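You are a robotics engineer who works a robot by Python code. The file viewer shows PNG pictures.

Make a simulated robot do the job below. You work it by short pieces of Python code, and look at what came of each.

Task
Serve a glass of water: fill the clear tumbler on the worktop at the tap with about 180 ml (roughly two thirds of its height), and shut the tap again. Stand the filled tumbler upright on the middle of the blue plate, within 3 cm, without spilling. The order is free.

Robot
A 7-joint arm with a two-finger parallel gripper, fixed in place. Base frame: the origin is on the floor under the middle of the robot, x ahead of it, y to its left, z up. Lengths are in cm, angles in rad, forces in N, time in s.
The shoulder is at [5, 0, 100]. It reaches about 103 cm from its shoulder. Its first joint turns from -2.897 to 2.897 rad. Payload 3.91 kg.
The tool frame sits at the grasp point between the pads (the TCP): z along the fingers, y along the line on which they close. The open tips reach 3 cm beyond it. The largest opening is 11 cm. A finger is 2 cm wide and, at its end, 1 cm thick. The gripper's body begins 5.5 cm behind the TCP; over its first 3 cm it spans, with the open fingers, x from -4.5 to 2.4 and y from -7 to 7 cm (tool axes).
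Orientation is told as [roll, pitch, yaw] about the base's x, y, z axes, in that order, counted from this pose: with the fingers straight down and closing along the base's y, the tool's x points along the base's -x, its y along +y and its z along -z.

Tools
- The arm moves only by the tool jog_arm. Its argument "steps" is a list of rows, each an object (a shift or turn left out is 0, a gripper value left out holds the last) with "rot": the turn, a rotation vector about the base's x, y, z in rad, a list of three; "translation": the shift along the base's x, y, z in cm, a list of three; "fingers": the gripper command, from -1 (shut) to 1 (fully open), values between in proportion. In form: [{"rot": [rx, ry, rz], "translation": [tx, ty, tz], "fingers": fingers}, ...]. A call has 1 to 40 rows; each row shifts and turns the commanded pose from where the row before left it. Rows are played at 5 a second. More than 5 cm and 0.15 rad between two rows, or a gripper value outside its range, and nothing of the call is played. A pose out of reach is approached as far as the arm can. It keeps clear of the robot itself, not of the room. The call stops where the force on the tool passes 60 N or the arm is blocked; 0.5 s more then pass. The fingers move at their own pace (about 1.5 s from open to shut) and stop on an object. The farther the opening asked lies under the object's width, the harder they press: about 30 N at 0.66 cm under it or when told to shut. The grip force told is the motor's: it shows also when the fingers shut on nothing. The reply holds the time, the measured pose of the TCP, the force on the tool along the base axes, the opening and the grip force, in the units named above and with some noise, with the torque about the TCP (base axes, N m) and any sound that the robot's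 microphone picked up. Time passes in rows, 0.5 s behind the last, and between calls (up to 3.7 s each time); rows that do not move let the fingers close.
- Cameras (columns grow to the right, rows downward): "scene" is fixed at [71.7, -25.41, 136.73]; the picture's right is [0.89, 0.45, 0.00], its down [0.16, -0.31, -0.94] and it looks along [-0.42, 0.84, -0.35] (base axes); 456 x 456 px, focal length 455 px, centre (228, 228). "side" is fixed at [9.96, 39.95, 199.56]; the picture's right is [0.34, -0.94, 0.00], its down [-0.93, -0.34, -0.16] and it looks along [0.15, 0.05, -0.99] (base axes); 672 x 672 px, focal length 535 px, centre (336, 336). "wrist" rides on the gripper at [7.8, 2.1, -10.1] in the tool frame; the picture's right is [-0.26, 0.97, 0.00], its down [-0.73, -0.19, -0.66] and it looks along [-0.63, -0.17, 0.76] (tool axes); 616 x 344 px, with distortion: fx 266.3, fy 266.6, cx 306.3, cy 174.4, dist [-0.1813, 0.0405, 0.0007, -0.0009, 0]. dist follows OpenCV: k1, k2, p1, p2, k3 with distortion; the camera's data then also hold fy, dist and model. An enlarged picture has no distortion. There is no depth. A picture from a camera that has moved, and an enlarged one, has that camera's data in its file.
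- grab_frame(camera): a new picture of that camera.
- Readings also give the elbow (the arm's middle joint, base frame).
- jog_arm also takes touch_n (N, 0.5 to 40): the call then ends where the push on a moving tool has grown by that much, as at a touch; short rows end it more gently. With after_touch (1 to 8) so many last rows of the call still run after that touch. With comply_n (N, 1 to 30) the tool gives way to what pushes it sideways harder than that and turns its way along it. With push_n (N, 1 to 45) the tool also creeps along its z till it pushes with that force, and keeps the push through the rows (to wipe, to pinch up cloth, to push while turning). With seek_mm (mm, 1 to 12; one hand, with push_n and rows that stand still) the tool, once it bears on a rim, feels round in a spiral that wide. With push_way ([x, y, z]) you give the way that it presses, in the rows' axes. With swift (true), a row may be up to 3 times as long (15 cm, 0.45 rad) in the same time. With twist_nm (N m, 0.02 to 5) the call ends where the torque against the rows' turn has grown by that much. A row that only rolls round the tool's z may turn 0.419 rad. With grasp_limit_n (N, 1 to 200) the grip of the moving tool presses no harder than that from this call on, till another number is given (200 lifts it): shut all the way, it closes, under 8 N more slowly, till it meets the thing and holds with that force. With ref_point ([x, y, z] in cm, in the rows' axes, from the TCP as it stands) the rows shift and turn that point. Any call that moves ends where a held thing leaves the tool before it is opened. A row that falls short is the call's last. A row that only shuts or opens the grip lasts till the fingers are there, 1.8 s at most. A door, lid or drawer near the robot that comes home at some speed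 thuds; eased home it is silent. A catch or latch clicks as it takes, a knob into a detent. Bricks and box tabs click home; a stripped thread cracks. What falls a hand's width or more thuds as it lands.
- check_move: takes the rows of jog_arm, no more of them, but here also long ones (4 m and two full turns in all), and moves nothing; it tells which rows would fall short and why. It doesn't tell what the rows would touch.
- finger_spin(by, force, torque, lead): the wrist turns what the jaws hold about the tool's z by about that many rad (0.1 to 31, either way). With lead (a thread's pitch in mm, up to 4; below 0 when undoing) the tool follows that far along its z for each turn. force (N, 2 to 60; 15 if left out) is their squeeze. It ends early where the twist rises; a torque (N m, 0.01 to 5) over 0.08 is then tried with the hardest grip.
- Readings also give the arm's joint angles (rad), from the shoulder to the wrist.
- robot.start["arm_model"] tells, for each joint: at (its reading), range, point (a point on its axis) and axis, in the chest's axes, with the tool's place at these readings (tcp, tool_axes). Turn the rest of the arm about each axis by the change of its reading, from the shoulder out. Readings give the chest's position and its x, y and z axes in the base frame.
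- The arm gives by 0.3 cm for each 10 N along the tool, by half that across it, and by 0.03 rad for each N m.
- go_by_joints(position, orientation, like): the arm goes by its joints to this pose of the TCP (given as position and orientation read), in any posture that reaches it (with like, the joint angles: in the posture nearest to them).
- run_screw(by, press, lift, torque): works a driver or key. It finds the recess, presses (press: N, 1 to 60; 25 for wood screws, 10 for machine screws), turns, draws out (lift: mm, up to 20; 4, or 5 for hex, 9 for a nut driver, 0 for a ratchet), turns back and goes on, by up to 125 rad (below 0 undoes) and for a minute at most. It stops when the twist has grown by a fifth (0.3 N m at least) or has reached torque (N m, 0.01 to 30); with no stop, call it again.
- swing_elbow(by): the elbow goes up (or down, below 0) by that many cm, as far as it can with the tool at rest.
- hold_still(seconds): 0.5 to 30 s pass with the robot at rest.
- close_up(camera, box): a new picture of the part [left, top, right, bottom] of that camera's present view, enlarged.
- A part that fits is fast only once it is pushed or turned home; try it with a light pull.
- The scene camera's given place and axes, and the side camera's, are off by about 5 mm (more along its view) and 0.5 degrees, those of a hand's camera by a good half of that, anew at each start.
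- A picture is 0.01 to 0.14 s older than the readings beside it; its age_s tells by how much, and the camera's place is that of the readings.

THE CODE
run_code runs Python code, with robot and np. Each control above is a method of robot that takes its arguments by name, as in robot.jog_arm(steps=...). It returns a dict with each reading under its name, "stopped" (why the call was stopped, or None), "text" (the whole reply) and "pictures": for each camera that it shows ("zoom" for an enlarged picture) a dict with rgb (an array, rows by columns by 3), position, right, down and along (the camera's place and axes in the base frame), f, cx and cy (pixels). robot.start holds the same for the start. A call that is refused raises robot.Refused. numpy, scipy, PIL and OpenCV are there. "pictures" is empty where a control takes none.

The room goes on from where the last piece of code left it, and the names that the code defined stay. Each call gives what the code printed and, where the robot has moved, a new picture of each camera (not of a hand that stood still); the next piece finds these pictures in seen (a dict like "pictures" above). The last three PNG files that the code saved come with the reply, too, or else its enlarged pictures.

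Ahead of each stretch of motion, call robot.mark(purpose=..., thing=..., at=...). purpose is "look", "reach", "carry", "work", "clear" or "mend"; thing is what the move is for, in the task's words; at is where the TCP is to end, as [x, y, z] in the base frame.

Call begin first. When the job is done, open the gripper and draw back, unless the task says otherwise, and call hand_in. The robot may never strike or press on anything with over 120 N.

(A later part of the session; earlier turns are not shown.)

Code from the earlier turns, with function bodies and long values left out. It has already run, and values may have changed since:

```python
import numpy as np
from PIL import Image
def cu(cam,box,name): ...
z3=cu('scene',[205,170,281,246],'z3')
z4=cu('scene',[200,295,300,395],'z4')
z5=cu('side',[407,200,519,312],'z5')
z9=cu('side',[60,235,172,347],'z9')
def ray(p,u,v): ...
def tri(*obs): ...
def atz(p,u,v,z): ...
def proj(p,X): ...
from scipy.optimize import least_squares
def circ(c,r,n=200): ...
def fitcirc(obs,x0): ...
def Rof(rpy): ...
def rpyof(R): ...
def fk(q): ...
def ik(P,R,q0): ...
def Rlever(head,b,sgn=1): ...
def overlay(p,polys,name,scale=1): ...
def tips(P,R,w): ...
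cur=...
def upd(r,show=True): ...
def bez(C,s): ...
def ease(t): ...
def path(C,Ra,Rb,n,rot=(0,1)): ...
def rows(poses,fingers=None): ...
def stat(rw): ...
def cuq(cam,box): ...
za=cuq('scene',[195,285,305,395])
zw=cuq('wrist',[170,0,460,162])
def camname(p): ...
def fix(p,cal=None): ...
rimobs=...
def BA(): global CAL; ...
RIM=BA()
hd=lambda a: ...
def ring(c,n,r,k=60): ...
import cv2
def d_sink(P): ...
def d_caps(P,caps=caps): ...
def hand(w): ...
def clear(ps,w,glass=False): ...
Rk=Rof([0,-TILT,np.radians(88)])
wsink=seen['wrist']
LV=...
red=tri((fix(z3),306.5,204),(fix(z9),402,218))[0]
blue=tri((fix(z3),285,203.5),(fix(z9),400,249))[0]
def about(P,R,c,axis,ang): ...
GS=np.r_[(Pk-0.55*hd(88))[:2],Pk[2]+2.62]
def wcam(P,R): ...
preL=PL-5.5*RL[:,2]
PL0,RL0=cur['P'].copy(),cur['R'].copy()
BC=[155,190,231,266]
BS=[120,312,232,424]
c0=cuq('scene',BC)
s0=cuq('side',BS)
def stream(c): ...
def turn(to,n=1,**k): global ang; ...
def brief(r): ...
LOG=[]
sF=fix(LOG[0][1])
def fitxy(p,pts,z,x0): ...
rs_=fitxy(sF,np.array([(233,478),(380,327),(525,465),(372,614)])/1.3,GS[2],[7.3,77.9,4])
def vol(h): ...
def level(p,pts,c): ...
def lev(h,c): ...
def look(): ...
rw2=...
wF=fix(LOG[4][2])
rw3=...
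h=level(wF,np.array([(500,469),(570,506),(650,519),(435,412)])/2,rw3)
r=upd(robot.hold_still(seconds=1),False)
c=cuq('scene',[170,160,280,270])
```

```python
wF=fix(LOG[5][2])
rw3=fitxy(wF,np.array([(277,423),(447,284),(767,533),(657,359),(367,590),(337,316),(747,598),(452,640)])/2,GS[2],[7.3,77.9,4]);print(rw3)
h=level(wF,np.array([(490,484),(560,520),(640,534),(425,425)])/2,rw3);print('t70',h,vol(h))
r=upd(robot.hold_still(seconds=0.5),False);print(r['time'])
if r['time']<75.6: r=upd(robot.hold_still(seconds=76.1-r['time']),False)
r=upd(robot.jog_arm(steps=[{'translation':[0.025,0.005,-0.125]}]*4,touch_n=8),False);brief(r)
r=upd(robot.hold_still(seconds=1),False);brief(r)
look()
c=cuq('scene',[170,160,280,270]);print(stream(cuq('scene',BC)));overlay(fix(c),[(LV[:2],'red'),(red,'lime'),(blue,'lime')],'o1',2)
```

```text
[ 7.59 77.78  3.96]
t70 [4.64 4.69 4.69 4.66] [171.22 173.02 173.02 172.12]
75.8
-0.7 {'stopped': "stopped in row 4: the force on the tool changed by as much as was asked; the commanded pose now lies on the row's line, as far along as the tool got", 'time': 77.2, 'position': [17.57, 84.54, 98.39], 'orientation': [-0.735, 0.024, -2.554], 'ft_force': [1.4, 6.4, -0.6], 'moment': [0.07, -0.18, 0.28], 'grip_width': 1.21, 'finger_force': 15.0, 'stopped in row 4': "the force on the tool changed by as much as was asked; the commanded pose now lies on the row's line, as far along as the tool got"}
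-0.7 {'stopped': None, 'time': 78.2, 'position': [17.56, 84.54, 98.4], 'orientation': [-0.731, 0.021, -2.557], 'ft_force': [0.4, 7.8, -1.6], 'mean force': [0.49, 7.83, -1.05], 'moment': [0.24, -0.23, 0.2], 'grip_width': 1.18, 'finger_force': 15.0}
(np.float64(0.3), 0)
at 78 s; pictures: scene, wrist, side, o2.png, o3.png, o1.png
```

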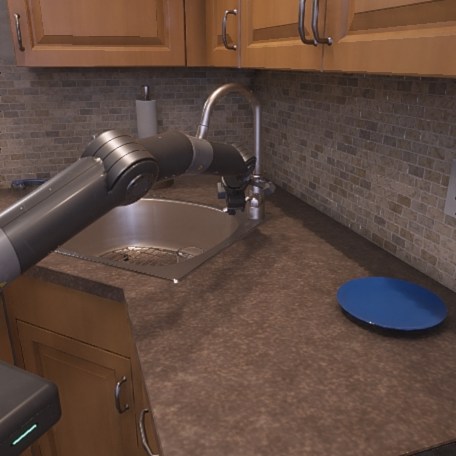

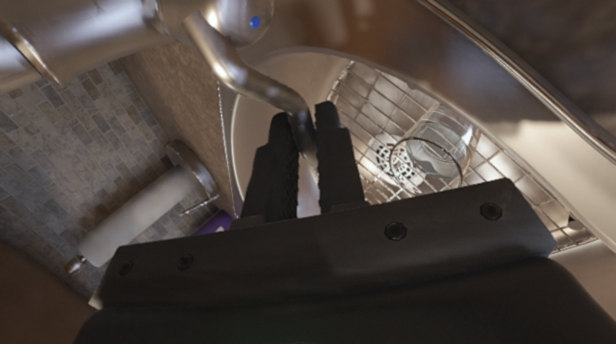

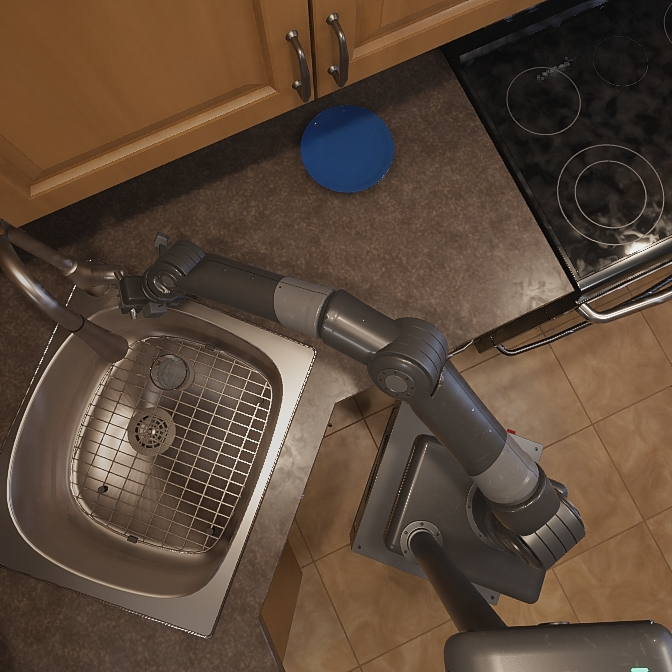

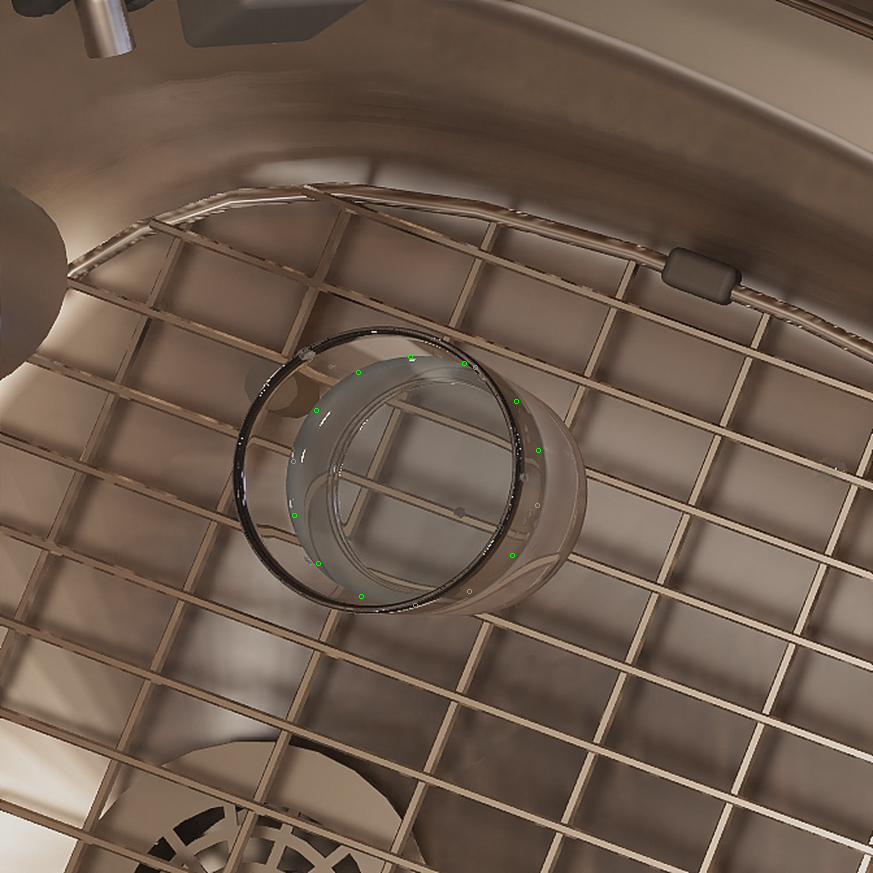

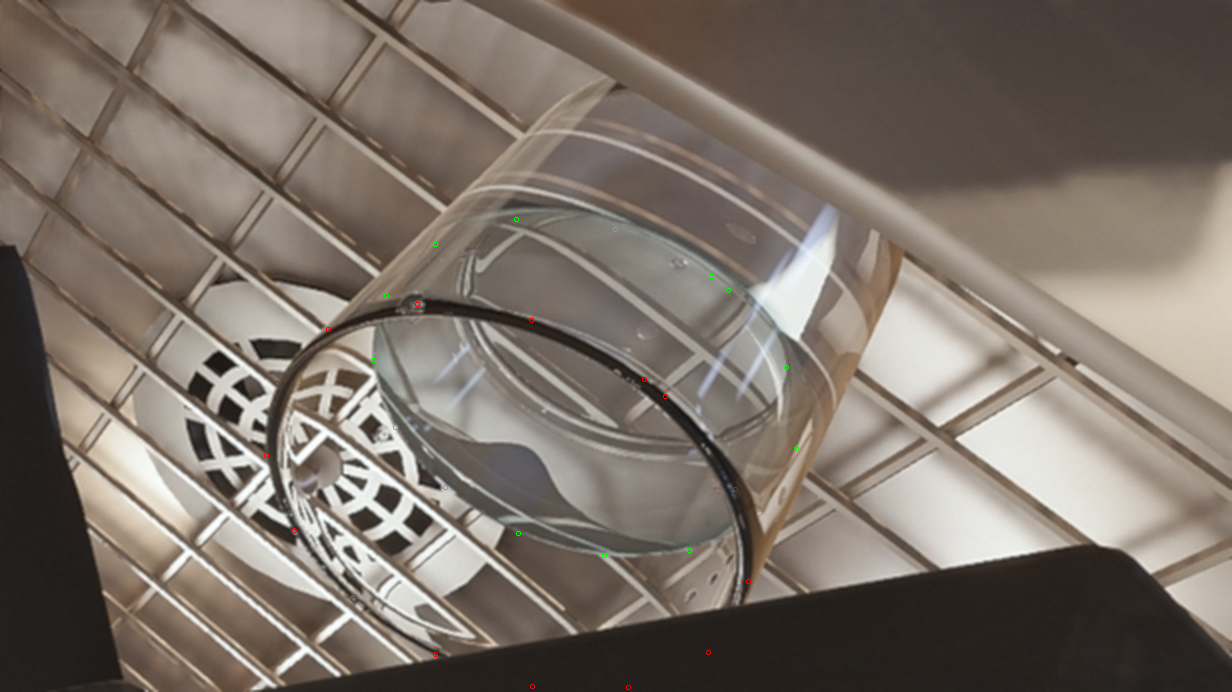

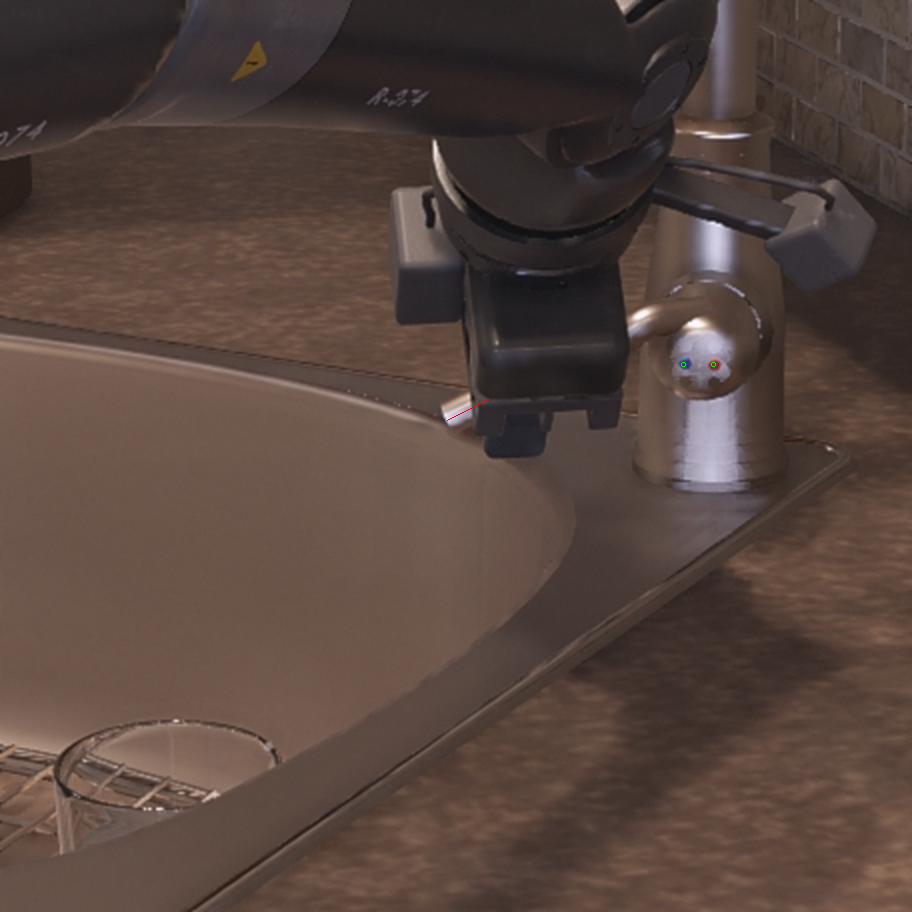

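```python
def tipshift():
    s=cuq('side',[60,235,172,347]);A=np.asarray(z9['rgb'],np.float32).mean(2);B=np.asarray(s['rgb'],np.float32).mean(2)
    m=cv2.matchTemplate(B[470:535,400:490],A[485:520,415:475],cv2.TM_CCOEFF_NORMED);i=np.unravel_index(m.argmax(),m.shape)
    c=cuq('scene',[205,170,281,246]);A=np.asarray(z3['rgb'],np.float32).mean(2);B=np.asarray(c['rgb'],np.float32).mean(2)
    m2=cv2.matchTemplate(B[210:275,85:143],A[225:260,100:128],cv2.TM_CCOEFF_NORMED);j=np.unravel_index(m2.argmax(),m2.shape)
    print('side shift',np.array(i)-15,m.max().round(2),'scene shift',np.array(j)-15,m2.max().round(2));return s,c
tipshift()
robot.mark(purpose='clear',thing='tap lever',at=[float(x) for x in preL])
r=upd(robot.jog_arm(steps=[{'fingers':-0.27}]))
s,c=tipshift();overlay(fix(c),[(LV[:2],'red')],'o1',1.5)
print(stream(cuq('scene',BC)))
```

```text
side shift [-1  0] 0.98 scene shift [-3  0] 0.96
time: 79.7
position: [17.57, 84.58, 98.44]
orientation: [-0.731, 0.023, -2.556]
ft_force: [0.1, 1.0, 0.3]
mean force: [-0.14, -0.04, -0.9]
moment: [0.03, 0.0, -0.02]
grip_width: 3.98
finger_force: 0.0
joint angles: [-1.031, 1.011, 0.646, 0.937, -0.003, 0.771, -2.471]
elbow: [22.0, 33.26, 119.59]
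joints allow a turn about the tool's z of: [5.934, -0.698]
chest position: [-0.13, 0.04, 99.97]
chest axes: [[1.0, 0.0002, 0.0], [-0.0002, 1.0, -0.0001], [0.0, 0.0001, 1.0]]
side shift [-1  0] 0.99 scene shift [-3  0] 0.98
(np.float64(0.3), 0)
at 80 s; pictures: scene, wrist, side, o1.png
```

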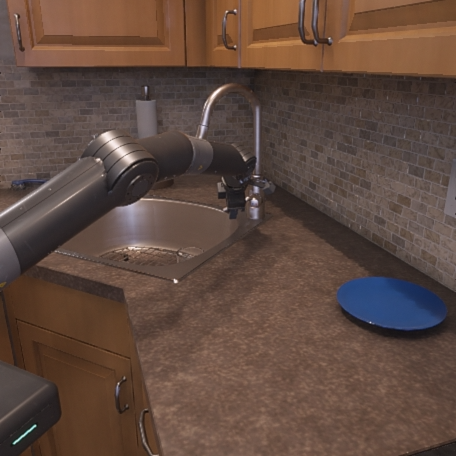

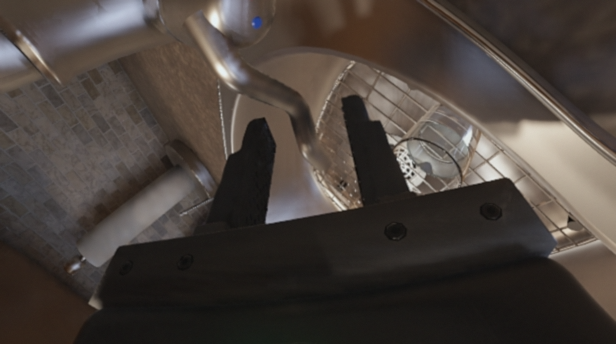

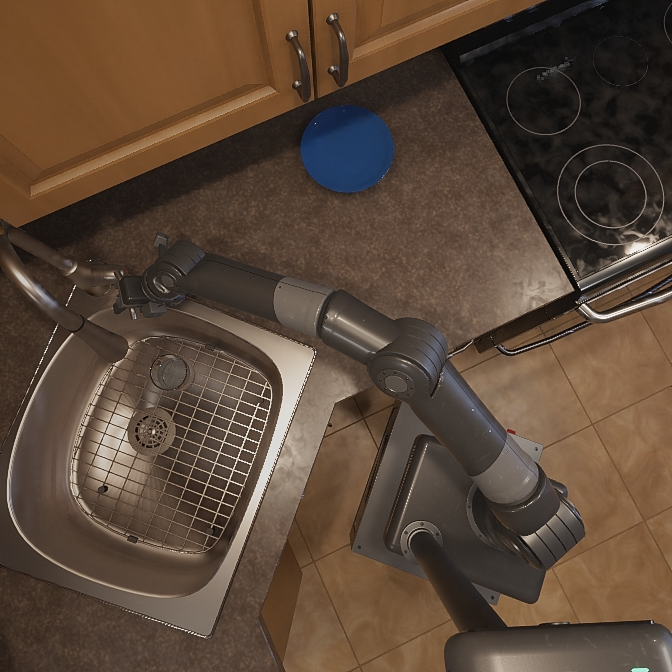

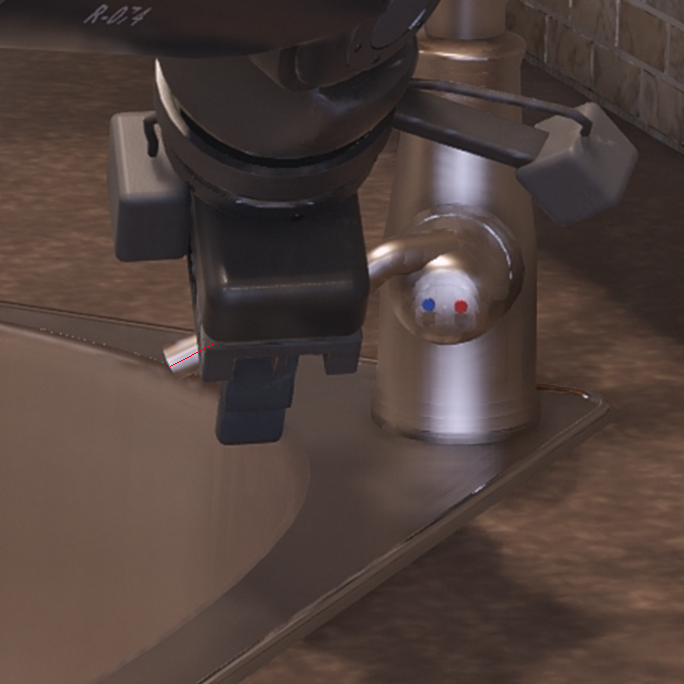

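```python
def sub(m):
    i=np.unravel_index(m.argmax(),m.shape);a_,b_,c_=m[i[0]-1,i[1]],m[i],m[i[0]+1,i[1]];return i[0]+0.5*(a_-c_)/(a_-2*b_+c_),i[1],m.max()
T=np.asarray(z3['rgb'],np.float32).mean(2)[228:256,106:126]
cs=[('c0',c0),('open',LOG[0][3]),('open2',LOG[1][3]),('now',cuq('scene',BC))]
for n,c in cs:
    B=np.asarray(c['rgb'],np.float32).mean(2)
    m=cv2.matchTemplate(B[108-40:136+10,406-10:426+10],T,cv2.TM_CCOEFF_NORMED);y,x,q_=sub(m);print(n,round(y-40,1),x-10,round(float(q_),2),'deg',round(-(y-40)/21.2/0.95/8.55*57.3,2))
ims=[np.asarray(cuq('scene',[165,160,241,266])['rgb'])[:,120:220] for _ in range(10)]
Image.fromarray(np.concatenate(ims,1).astype(np.uint8)).save('o1.png')
```

```text
c0 0.8 1 0.97 deg -0.25
open -11.9 -2 0.97 deg 3.96
open2 -12.8 -2 0.96 deg 4.27
now -2.4 0 0.97 deg 0.79
at 80 s; pictures: o1.png
```

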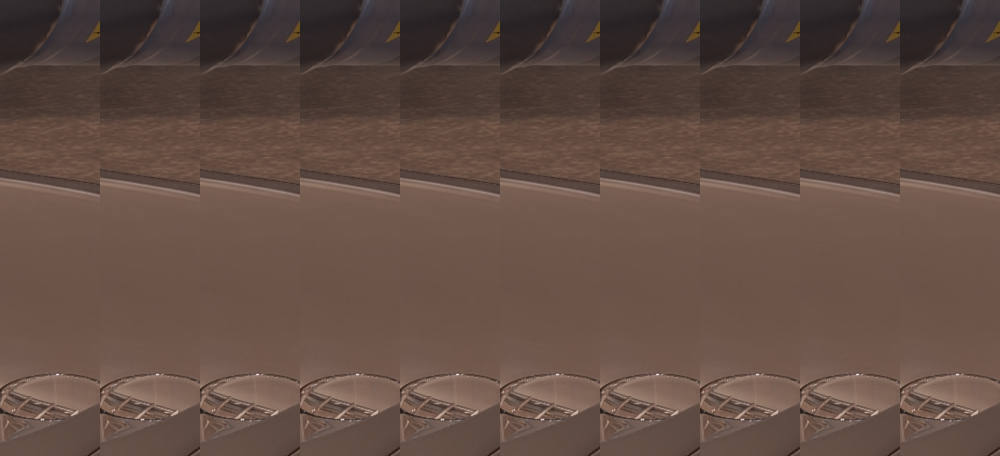

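```python
Y=cur['R'][:,1];Z=cur['R'][:,2];d=Y+np.array([0,0,-1.]);d/=np.linalg.norm(d)
st1=(1.2*Y-0.3*Z)/3
rw=[{'translation':[float(x) for x in st1]}]*3+[{'translation':[float(x) for x in 0.13*d]}]*9
end=cur['P']+3*st1+9*0.13*d;print(clear([(end,cur['R'])],4.6))
robot.mark(purpose='work',thing='tap lever (press it fully shut)',at=[float(x) for x in end])
r=upd(robot.jog_arm(steps=rw,touch_n=11))
s,c=tipshift();overlay(fix(c),[(LV[:2],'red')],'o1',1.5)
```

```text
[[18.46 83.28 96.79  5.89  0.85]]
time: 82.9
position: [18.31, 83.33, 97.36]
orientation: [-0.738, 0.016, -2.564]
ft_force: [-1.0, -0.1, 2.5]
moment: [0.03, 0.02, -0.02]
grip_width: 4.03
finger_force: 0.6
joint angles: [-0.988, 0.997, 0.665, 1.012, 0.007, 0.724, -2.487]
elbow: [23.16, 32.15, 120.32]
joints allow a turn about the tool's z of: [5.934, -0.873]
chest position: [-0.13, 0.04, 99.97]
chest axes: [[1.0, 0.0002, 0.0], [-0.0002, 1.0, -0.0001], [0.0, 0.0001, 1.0]]
stopped in row 12: the force on the tool changed by as much as was asked; the commanded pose now lies on the row's line, as far along as the tool got
side shift [-8 13] 0.95 scene shift [3 4] 0.94
at 83 s; pictures: scene, wrist, side, o1.png
```

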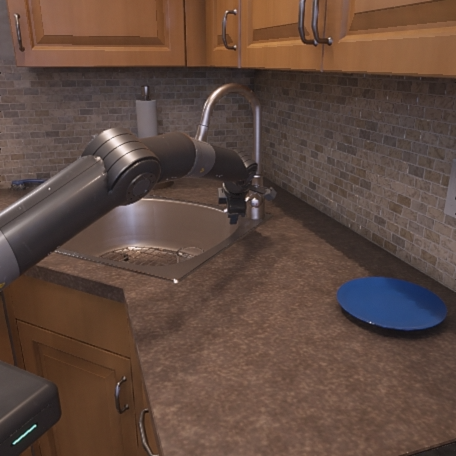

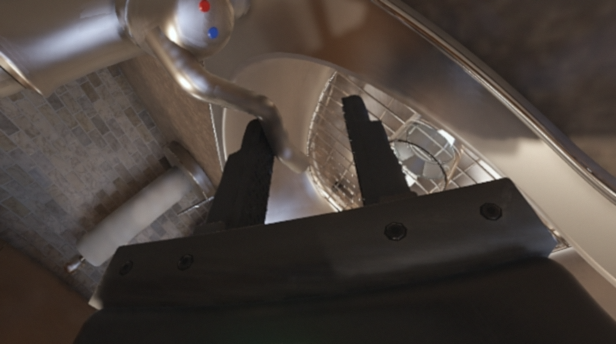

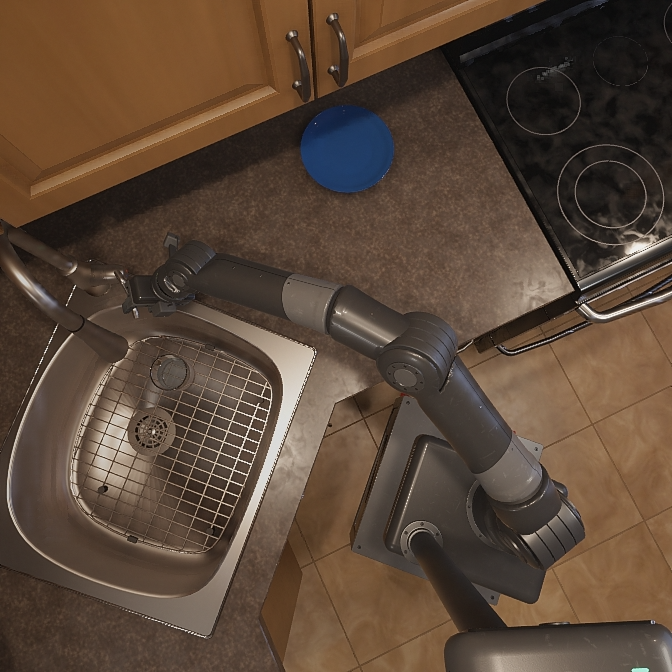

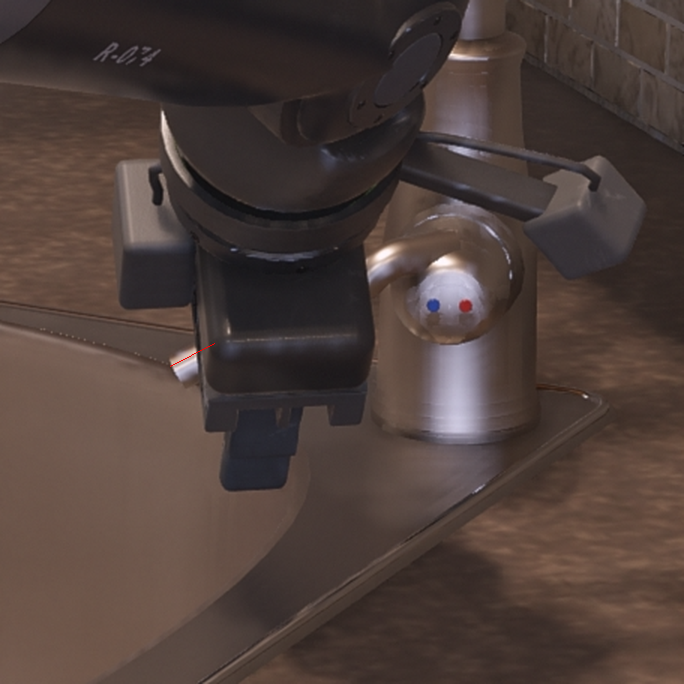

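```python
print('tip now',tri((fix(z3),114+4,244+3),(fix(z9),445+13,503-8)),'was',LV[0])
print(stream(cuq('scene',BC)))
overlay(s,[],'o1',1);s=cuq('side',BS);overlay(fix(s),[(p,'lime') for p in lev(4.87,rs_)[::14]],'o2',1.3)
GC=np.array([7.42,77.8,0]);K2=GC+0.5*hd(88)+[0,0,81.62];preK=K2-9*Rk[:,2]
Z=cur['R'][:,2];Y=cur['R'][:,1]
ps=path([cur['P'],cur['P']-11*Z-3.5*Y,[21,75,108],[8,69,102],preK-7*Rk[:,2],preK],cur['R'],Rk,36,rot=(0.28,0.97))
fg=[-0.27 if i<15 else 1 for i in range(36)]
lv=[(LV[i],LV[i+1],0.65) for i in range(4)]
cl=np.array([np.r_[clear([p],4 if i<=15 else 11)[0],(d_caps(p[0]+hand(4 if i<=15 else 11)[:,:3]@p[1].T,lv)-hand(4)[:,3]).min()] for i,p in enumerate(ps)])
print(cl[::2]);rw=rows(ps,fg);stat(rw);print(robot.check_move(steps=rw)['text'])
```

```text
tip now (array([15.43, 83.77, 96.21]), [0.01, 0.01]) was [15.05 84.07 96.21]
(np.float64(0.2), 0)
[[ 18.31  83.33  97.36   5.72   1.6    0.31]
 [ 18.36  83.24  97.59   5.69   1.83   0.44]
 [ 18.52  82.96  98.26   5.63   2.51   0.25]
 [ 18.78  82.48  99.35   5.47   3.59   0.86]
 [ 19.09  81.74 100.79   5.21   5.04   2.24]
 [ 19.35  80.64 102.49   4.96   6.73   3.96]
 [ 19.25  79.   104.15   4.97   8.38   6.16]
 [ 18.19  76.83 105.     4.91   9.23   7.68]
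 [ 16.3   74.88 104.55   3.06   6.85   8.94]
 [ 14.17  73.45 103.29   2.72   7.64   8.35]
 [ 12.09  72.49 101.57   3.32   9.52   7.38]
 [ 10.26  72.01  99.54   3.77   9.28   6.29]
 [  8.84  72.    97.35   4.93   7.61   5.78]
 [  7.94  72.39  95.21   6.28   6.41   6.07]
 [  7.5   72.98  93.32   6.03   5.78   7.37]
 [  7.34  73.59  91.79   6.3    5.39   8.7 ]
 [  7.3   74.08  90.68   6.15   5.18   9.46]
 [  7.3   74.39  90.     5.85   5.07   9.21]
 [  7.3   74.5   89.78   5.82   5.03   9.08]]
36 rows; max step 1.44 max rot 0.134
every row is in reach
at 83 s; pictures: scene, wrist, side, o1.png, o2.png
```

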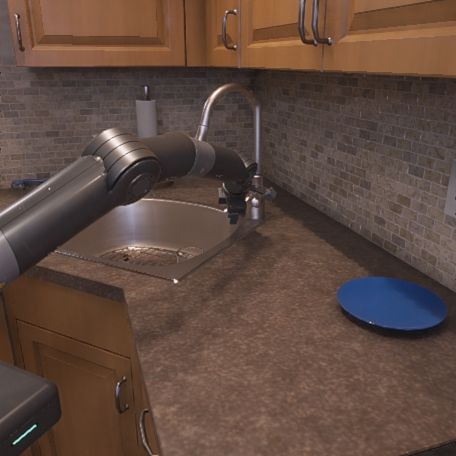

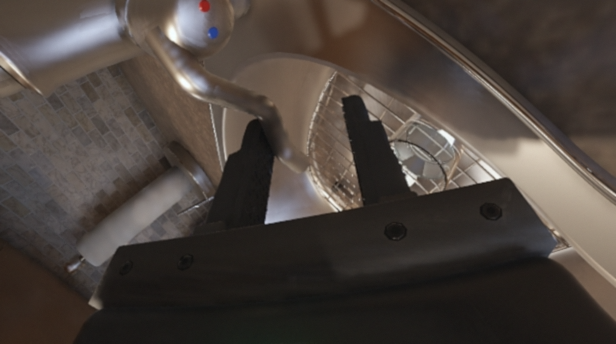

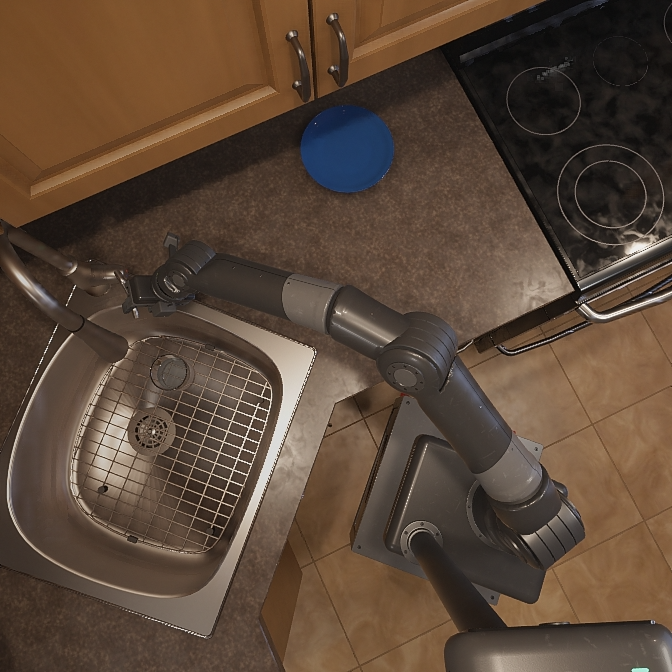

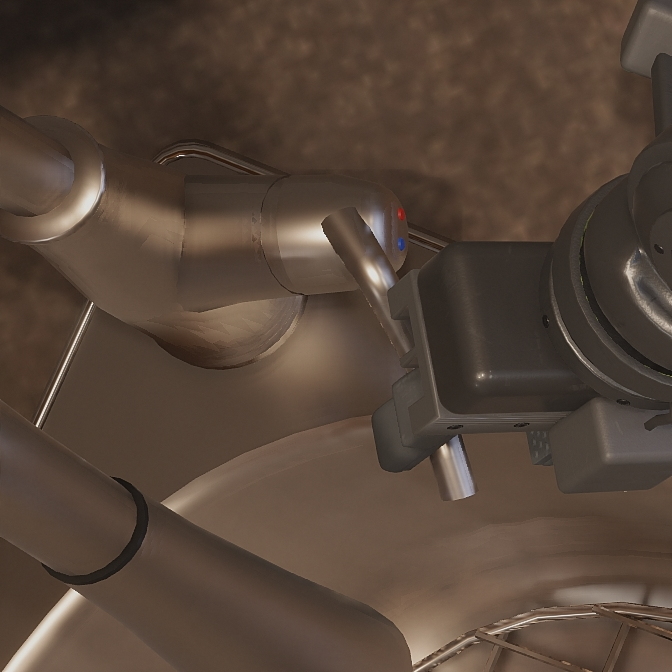

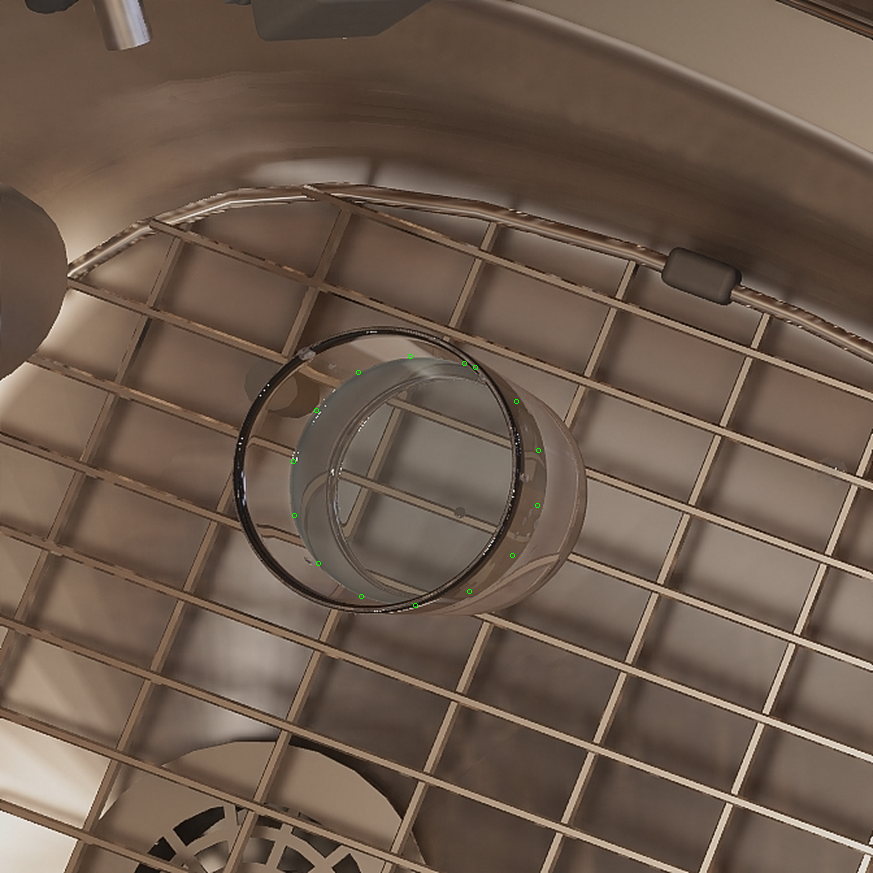

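```python
ps=path([cur['P'],cur['P']-10*Z-5*Y,[22,73,108],[8,68,102],preK-7*Rk[:,2],preK],cur['R'],Rk,36,rot=(0.28,0.97))
print(np.array([clear([p],4 if i<=15 else 11)[0] for i,p in enumerate(ps)])[:,3:].min(0))
rw=rows(ps,fg)
robot.mark(purpose='reach',thing='filled tumbler',at=[float(x) for x in K2])
r=upd(robot.jog_arm(steps=rw))
s,c=tipshift()
zw3=cuq('wrist',[170,0,460,162]);overlay(fix(zw3),[(circ([GC[0],GC[1],GS[2]],3.97),'yellow')]+[(p,'lime') for p in lev(4.87,GC)[::14]],'o1',2)
```

```text
[2.97 1.6 ]
time: 90.5
position: [7.39, 74.47, 89.75]
orientation: [0.006, -0.444, 1.534]
ft_force: [0.4, 0.7, 0.3]
moment: [0.0, 0.0, -0.03]
grip_width: 10.95
finger_force: 0.1
joint angles: [-1.73, 0.75, -0.293, 1.468, 0.396, 0.524, -0.281]
elbow: [1.17, 31.36, 128.02]
joints allow a turn about the tool's z of: [1.047, -3.665]
chest position: [-0.13, 0.04, 99.97]
chest axes: [[1.0, 0.0003, 0.0], [-0.0003, 1.0, -0.0001], [0.0, 0.0001, 1.0]]
side shift [-8 13] 0.96 scene shift [3 5] 0.97
at 91 s; pictures: scene, wrist, side, o1.png
```

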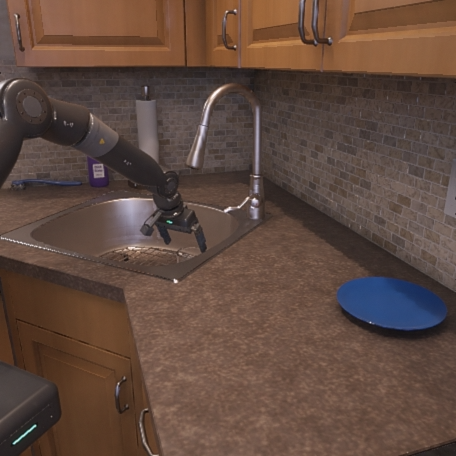

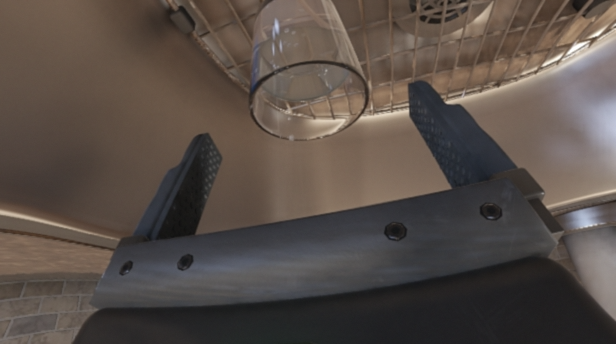

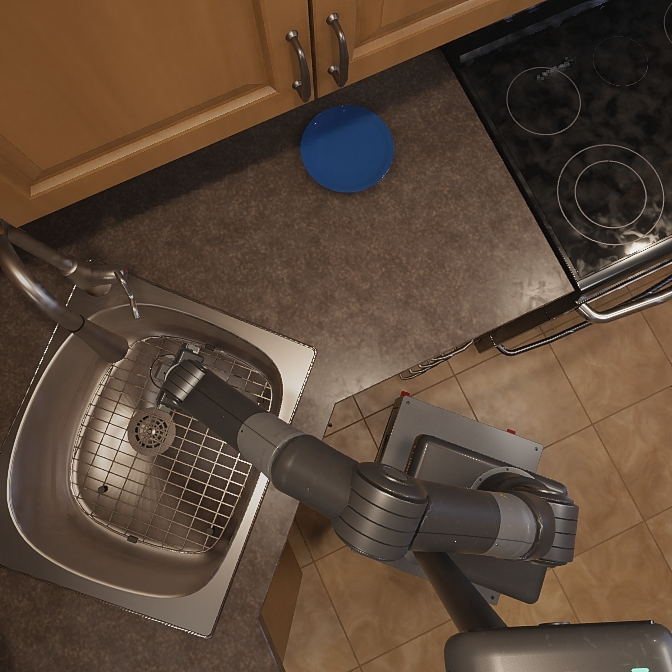

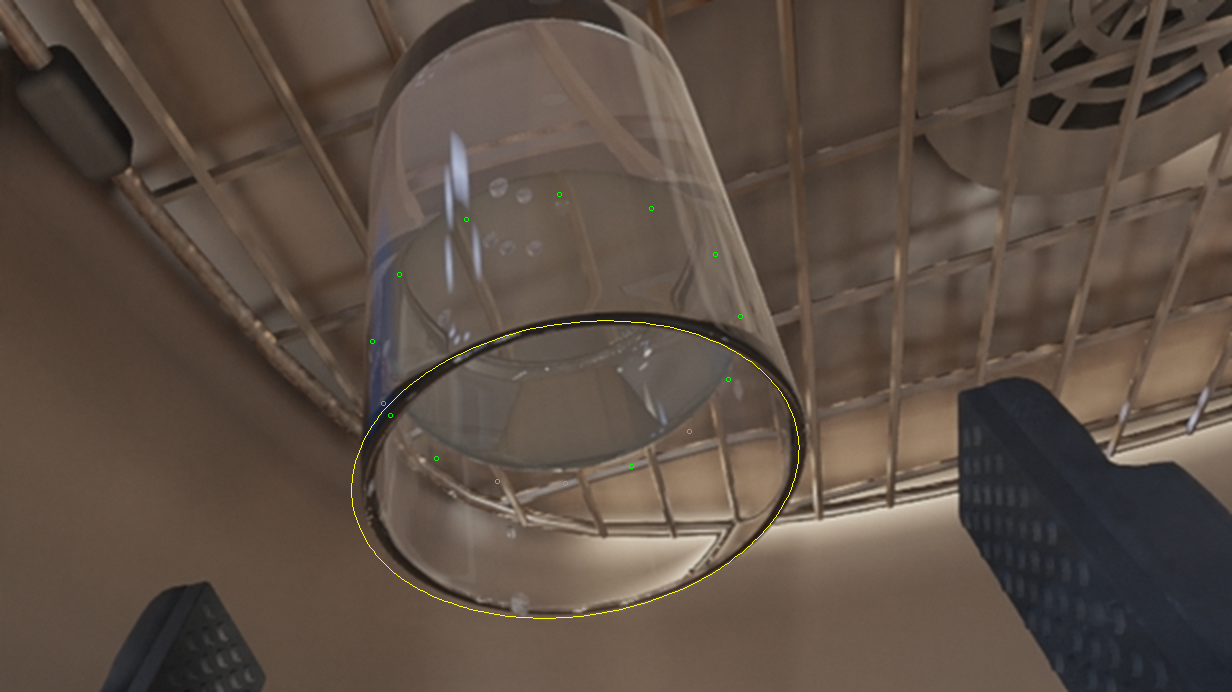

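```python
zw4=cuq('wrist',[215,15,395,150]);overlay(zw4,[],'o1',2)
wF=fix(zw3)
rw4=fitxy(wF,np.array([(360,480),(610,313),(806,440),(550,616),(440,360),(740,335),(720,567),(420,590)])/2,GS[2],[7.3,77.9,4]);print(rw4)
h=level(wF,np.array([(550,469),(470,456),(640,450),(700,407)])/2,rw4);print(h,vol(h))
zc5=cuq('scene',[155,215,231,291]);overlay(fix(zc5),[(p,'lime') for p in lev(4.87,GS)[::14]],'o2',2)
```

```text
[ 7.31 77.72  4.  ]
[4.53 4.53 4.6  4.57] [166.7  166.7  169.41 168.51]
at 91 s; pictures: o1.png, o2.png
```

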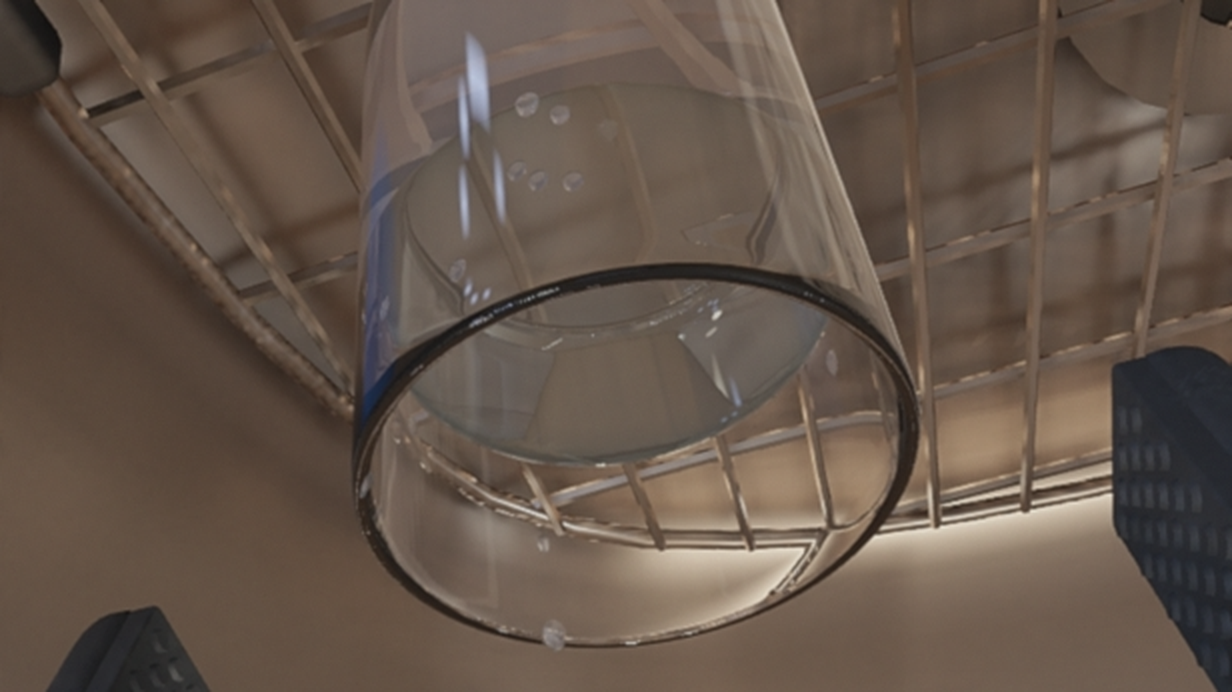

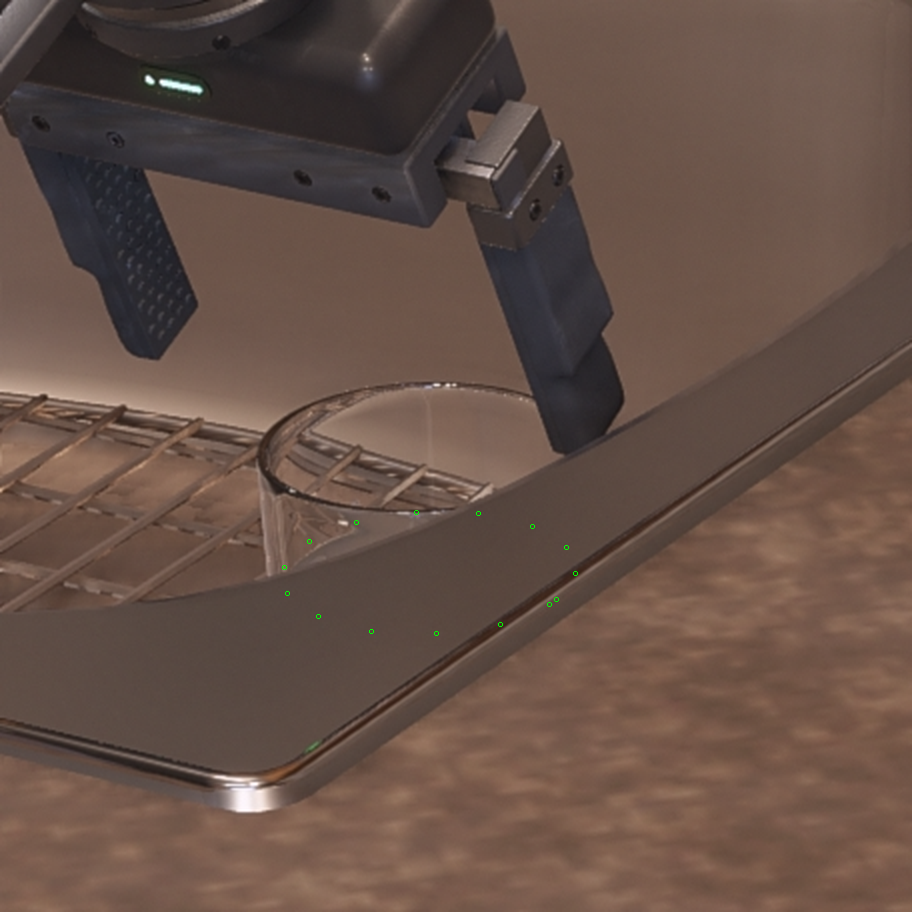

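```python
# outer cone from silhouettes
def sil_res(p,u,v,c,zr,R,k):
    o,d=ray(p,u,v);t=np.linspace(5,140,20000);X=o+t[:,None]*d;m=(X[:,2]<zr+2)&(X[:,2]>zr-12);X=X[m]
    return (np.hypot(X[:,0]-c[0],X[:,1]-c[1])-(R+k*(X[:,2]-zr))).min()
for nm,p,pts,c,zr in [('scene',fix(za),np.array([(225,400),(233,550),(243,700),(662,400),(648,550),(633,690)])/2,RIM[:2],RIM[2]),
                   ('wrist0',fix(zw),np.array([(413,390),(414,280),(415,170),(793,330),(752,215),(711,100)])/2,RIM[:2],RIM[2]),
                   ('wrist1',fix(zw3),np.array([(363,420),(367,290),(371,160),(783,340),(737,220),(690,98)])/2,rw4[:2],GS[2])]:
    s_=least_squares(lambda x:[sil_res(p,u,v,c,zr,*x) for u,v in pts],[3.95,0.05],diff_step=1e-3);print(nm,s_.x.round(3).tolist(),s_.fun)
def hit(o,d,c,zr,R,k,near=True):
    ox,oy=o[0]-c[0],o[1]-c[1];r0=R+k*(o[2]-zr);A=d[0]**2+d[1]**2-(k*d[2])**2;B=2*(ox*d[0]+oy*d[1]-r0*k*d[2]);C=ox*ox+oy*oy-r0*r0
    t=(-B+(-1 if near else 1)*np.sqrt(B*B-4*A*C))/(2*A);return o+t*d
def nearz(p,u,v,c,zr,R,k,w):
    o,d=ray(p,u,v);X=hit(o,d,c,zr,R,k);n=np.r_[(X[:2]-c)/np.linalg.norm(X[:2]-c),-k];n/=np.linalg.norm(n);ci=-d@n;e=1/1.5
    d2=e*d+(e*ci-np.sqrt(1-e*e*(1-ci*ci)))*n;return hit(X,d2,c,zr,R-w,k)[2]-zr
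for w_ in (0.2,0.25,0.3):
    R_,k_=3.97,0.047
    print('wall',w_,'bottom',[round(nearz(fix(zw3),u/2,v/2,rw4[:2],GS[2],R_,k_,w_),2) for u,v in [(560,19),(470,40),(620,30)]],[round(nearz(fix(zw),u/2,v/2,RIM[:2],RIM[2],R_,k_,w_),2) for u,v in [(570,37)]],round(nearz(fix(za),440/2,797/2,RIM[:2],RIM[2],R_,k_,w_),2),
      'near level',[round(nearz(fix(zw3),u/2,v/2,rw4[:2],GS[2],R_,k_,w_),2) for u,v in [(590,170),(520,178),(650,178)]],
      'far level',[round(hit(*ray(fix(zw3),u/2,v/2),rw4[:2],GS[2],R_-w_,k_,False)[2]-GS[2],2) for u,v in [(550,469),(470,456),(640,450)]],
      'side far level/bottom',[round(hit(*ray(sF,u/1.3,v/1.3),rs_[:2],GS[2],R_-w_,k_,False)[2]-GS[2],2) for u,v in [(290,490),(346,500),(352,500)]])
```

```text
scene [3.983, 0.047] [ 0.04  0.06  0.04 -0.04 -0.03 -0.06]
wrist0 [3.934, 0.045] [ 0.    0.02  0.04 -0.   -0.02 -0.04]
wrist1 [3.997, 0.057] [-0.1  -0.06 -0.    0.1   0.06 -0.  ]
wall 0.2 bottom [np.float64(-7.85), np.float64(-7.71), np.float64(-8.02)] [np.float64(-7.48)] -7.84 near level [np.float64(-3.46), np.float64(-3.42), np.float64(-3.53)] far level [np.float64(-3.68), np.float64(-3.7), np.float64(-3.62)] side far level/bottom [np.float64(-3.4), np.float64(-7.67), np.float64(-8.15)]
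wall 0.25 bottom [np.float64(-7.89), np.float64(-7.74), np.float64(-8.06)] [np.float64(-7.52)] -7.87 near level [np.float64(-3.49), np.float64(-3.46), np.float64(-3.57)] far level [np.float64(-3.64), np.float64(-3.65), np.float64(-3.58)] side far level/bottom [np.float64(-3.27), np.float64(-7.54), np.float64(-8.02)]
wall 0.3 bottom [np.float64(-7.92), np.float64(-7.78), np.float64(-8.09)] [np.float64(-7.55)] -7.89 near level [np.float64(-3.52), np.float64(-3.49), np.float64(-3.6)] far level [np.float64(-3.6), np.float64(-3.6), np.float64(-3.54)] side far level/bottom [np.float64(-3.13), np.float64(-7.4), np.float64(-7.88)]
at 91 s; pictures: none, as the robot has not moved
```

```python
def farz(p,u,v,c,zr,R,k,w):
    o,d=ray(p,u,v);X=hit(o,d,c,zr,R,k)
    def rf(d,X,e):
        n=np.r_[(X[:2]-c)/np.linalg.norm(X[:2]-c),-k];n/=np.linalg.norm(n);ci=-d@n;return e*d+(e*ci-np.sqrt(1-e*e*(1-ci*ci)))*n
    d=rf(d,X,1/1.5);X=hit(X,d,c,zr,R-w,k);d=rf(d,X,1.5);return hit(X,d,c,zr,R-w,k,False)[2]-zr
ca=fitxy(fix(za),rimobs[0][1],RIM[2],[48,28,4]);cb=fitxy(fix(z5),[(218,318),(335,198),(467,320),(345,438),(255,230),(430,402),(430,236),(257,405)],RIM[2],[48,28,4]);cw=fitxy(fix(zw),rimobs[2][1],RIM[2],[48,28,4]);print(ca,cb,cw)
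for w_ in (0.2,0.25,0.3,0.35):
    print(w_,'scene near',round(nearz(fix(za),220,797/2,ca[:2],RIM[2],R_,k_,w_),2),'scene far',round(farz(fix(za),220,570/2,ca[:2],RIM[2],R_,k_,w_),2),'wrist near',round(nearz(fix(zw),285,37/2,cw[:2],RIM[2],R_,k_,w_),2),
      'side far',[round(float(hit(*ray(fix(z5),u,v),cb[:2],RIM[2],R_-w_,k_,False)[2]-RIM[2]),2) for u,v in [(280,298),(335,312)]])
print('outer bottom',hit(*ray(fix(za),222,852/2),ca[:2],RIM[2],R_,k_)[2]-RIM[2])
def enh(p,box,sc,name):
    A=np.asarray(p['rgb'],float)[box[1]:box[3],box[0]:box[2]];lo,hi=np.percentile(A,[0.5,99.7]);A=np.clip((A-lo)/(hi-lo),0,1)*255
    Image.fromarray(A.astype(np.uint8)).resize((int(A.shape[1]*sc),int(A.shape[0]*sc)),Image.LANCZOS).save(name+'.png')
enh(z4,(90,40,360,440),3,'o1');enh(s0,(165,235,465,485),4,'o2');enh(wsink,(190,0,430,240),4,'o3')
```

```text
[48.17 28.05  3.99] [48.25 28.1   3.95] [48.19 28.04  3.99]
0.2 scene near -7.85 scene far -8.0 wrist near -7.47 side far [-8.31, -8.32]
0.25 scene near -7.87 scene far -7.95 wrist near -7.5 side far [-8.18, -8.21]
0.3 scene near -7.89 scene far -7.9 wrist near -7.54 side far [-8.04, -8.09]
0.35 scene near -7.91 scene far -7.85 wrist near -7.57 side far [-7.9, -7.98]
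outer bottom -8.985069194318115
at 91 s; pictures: o1.png, o2.png, o3.png
```

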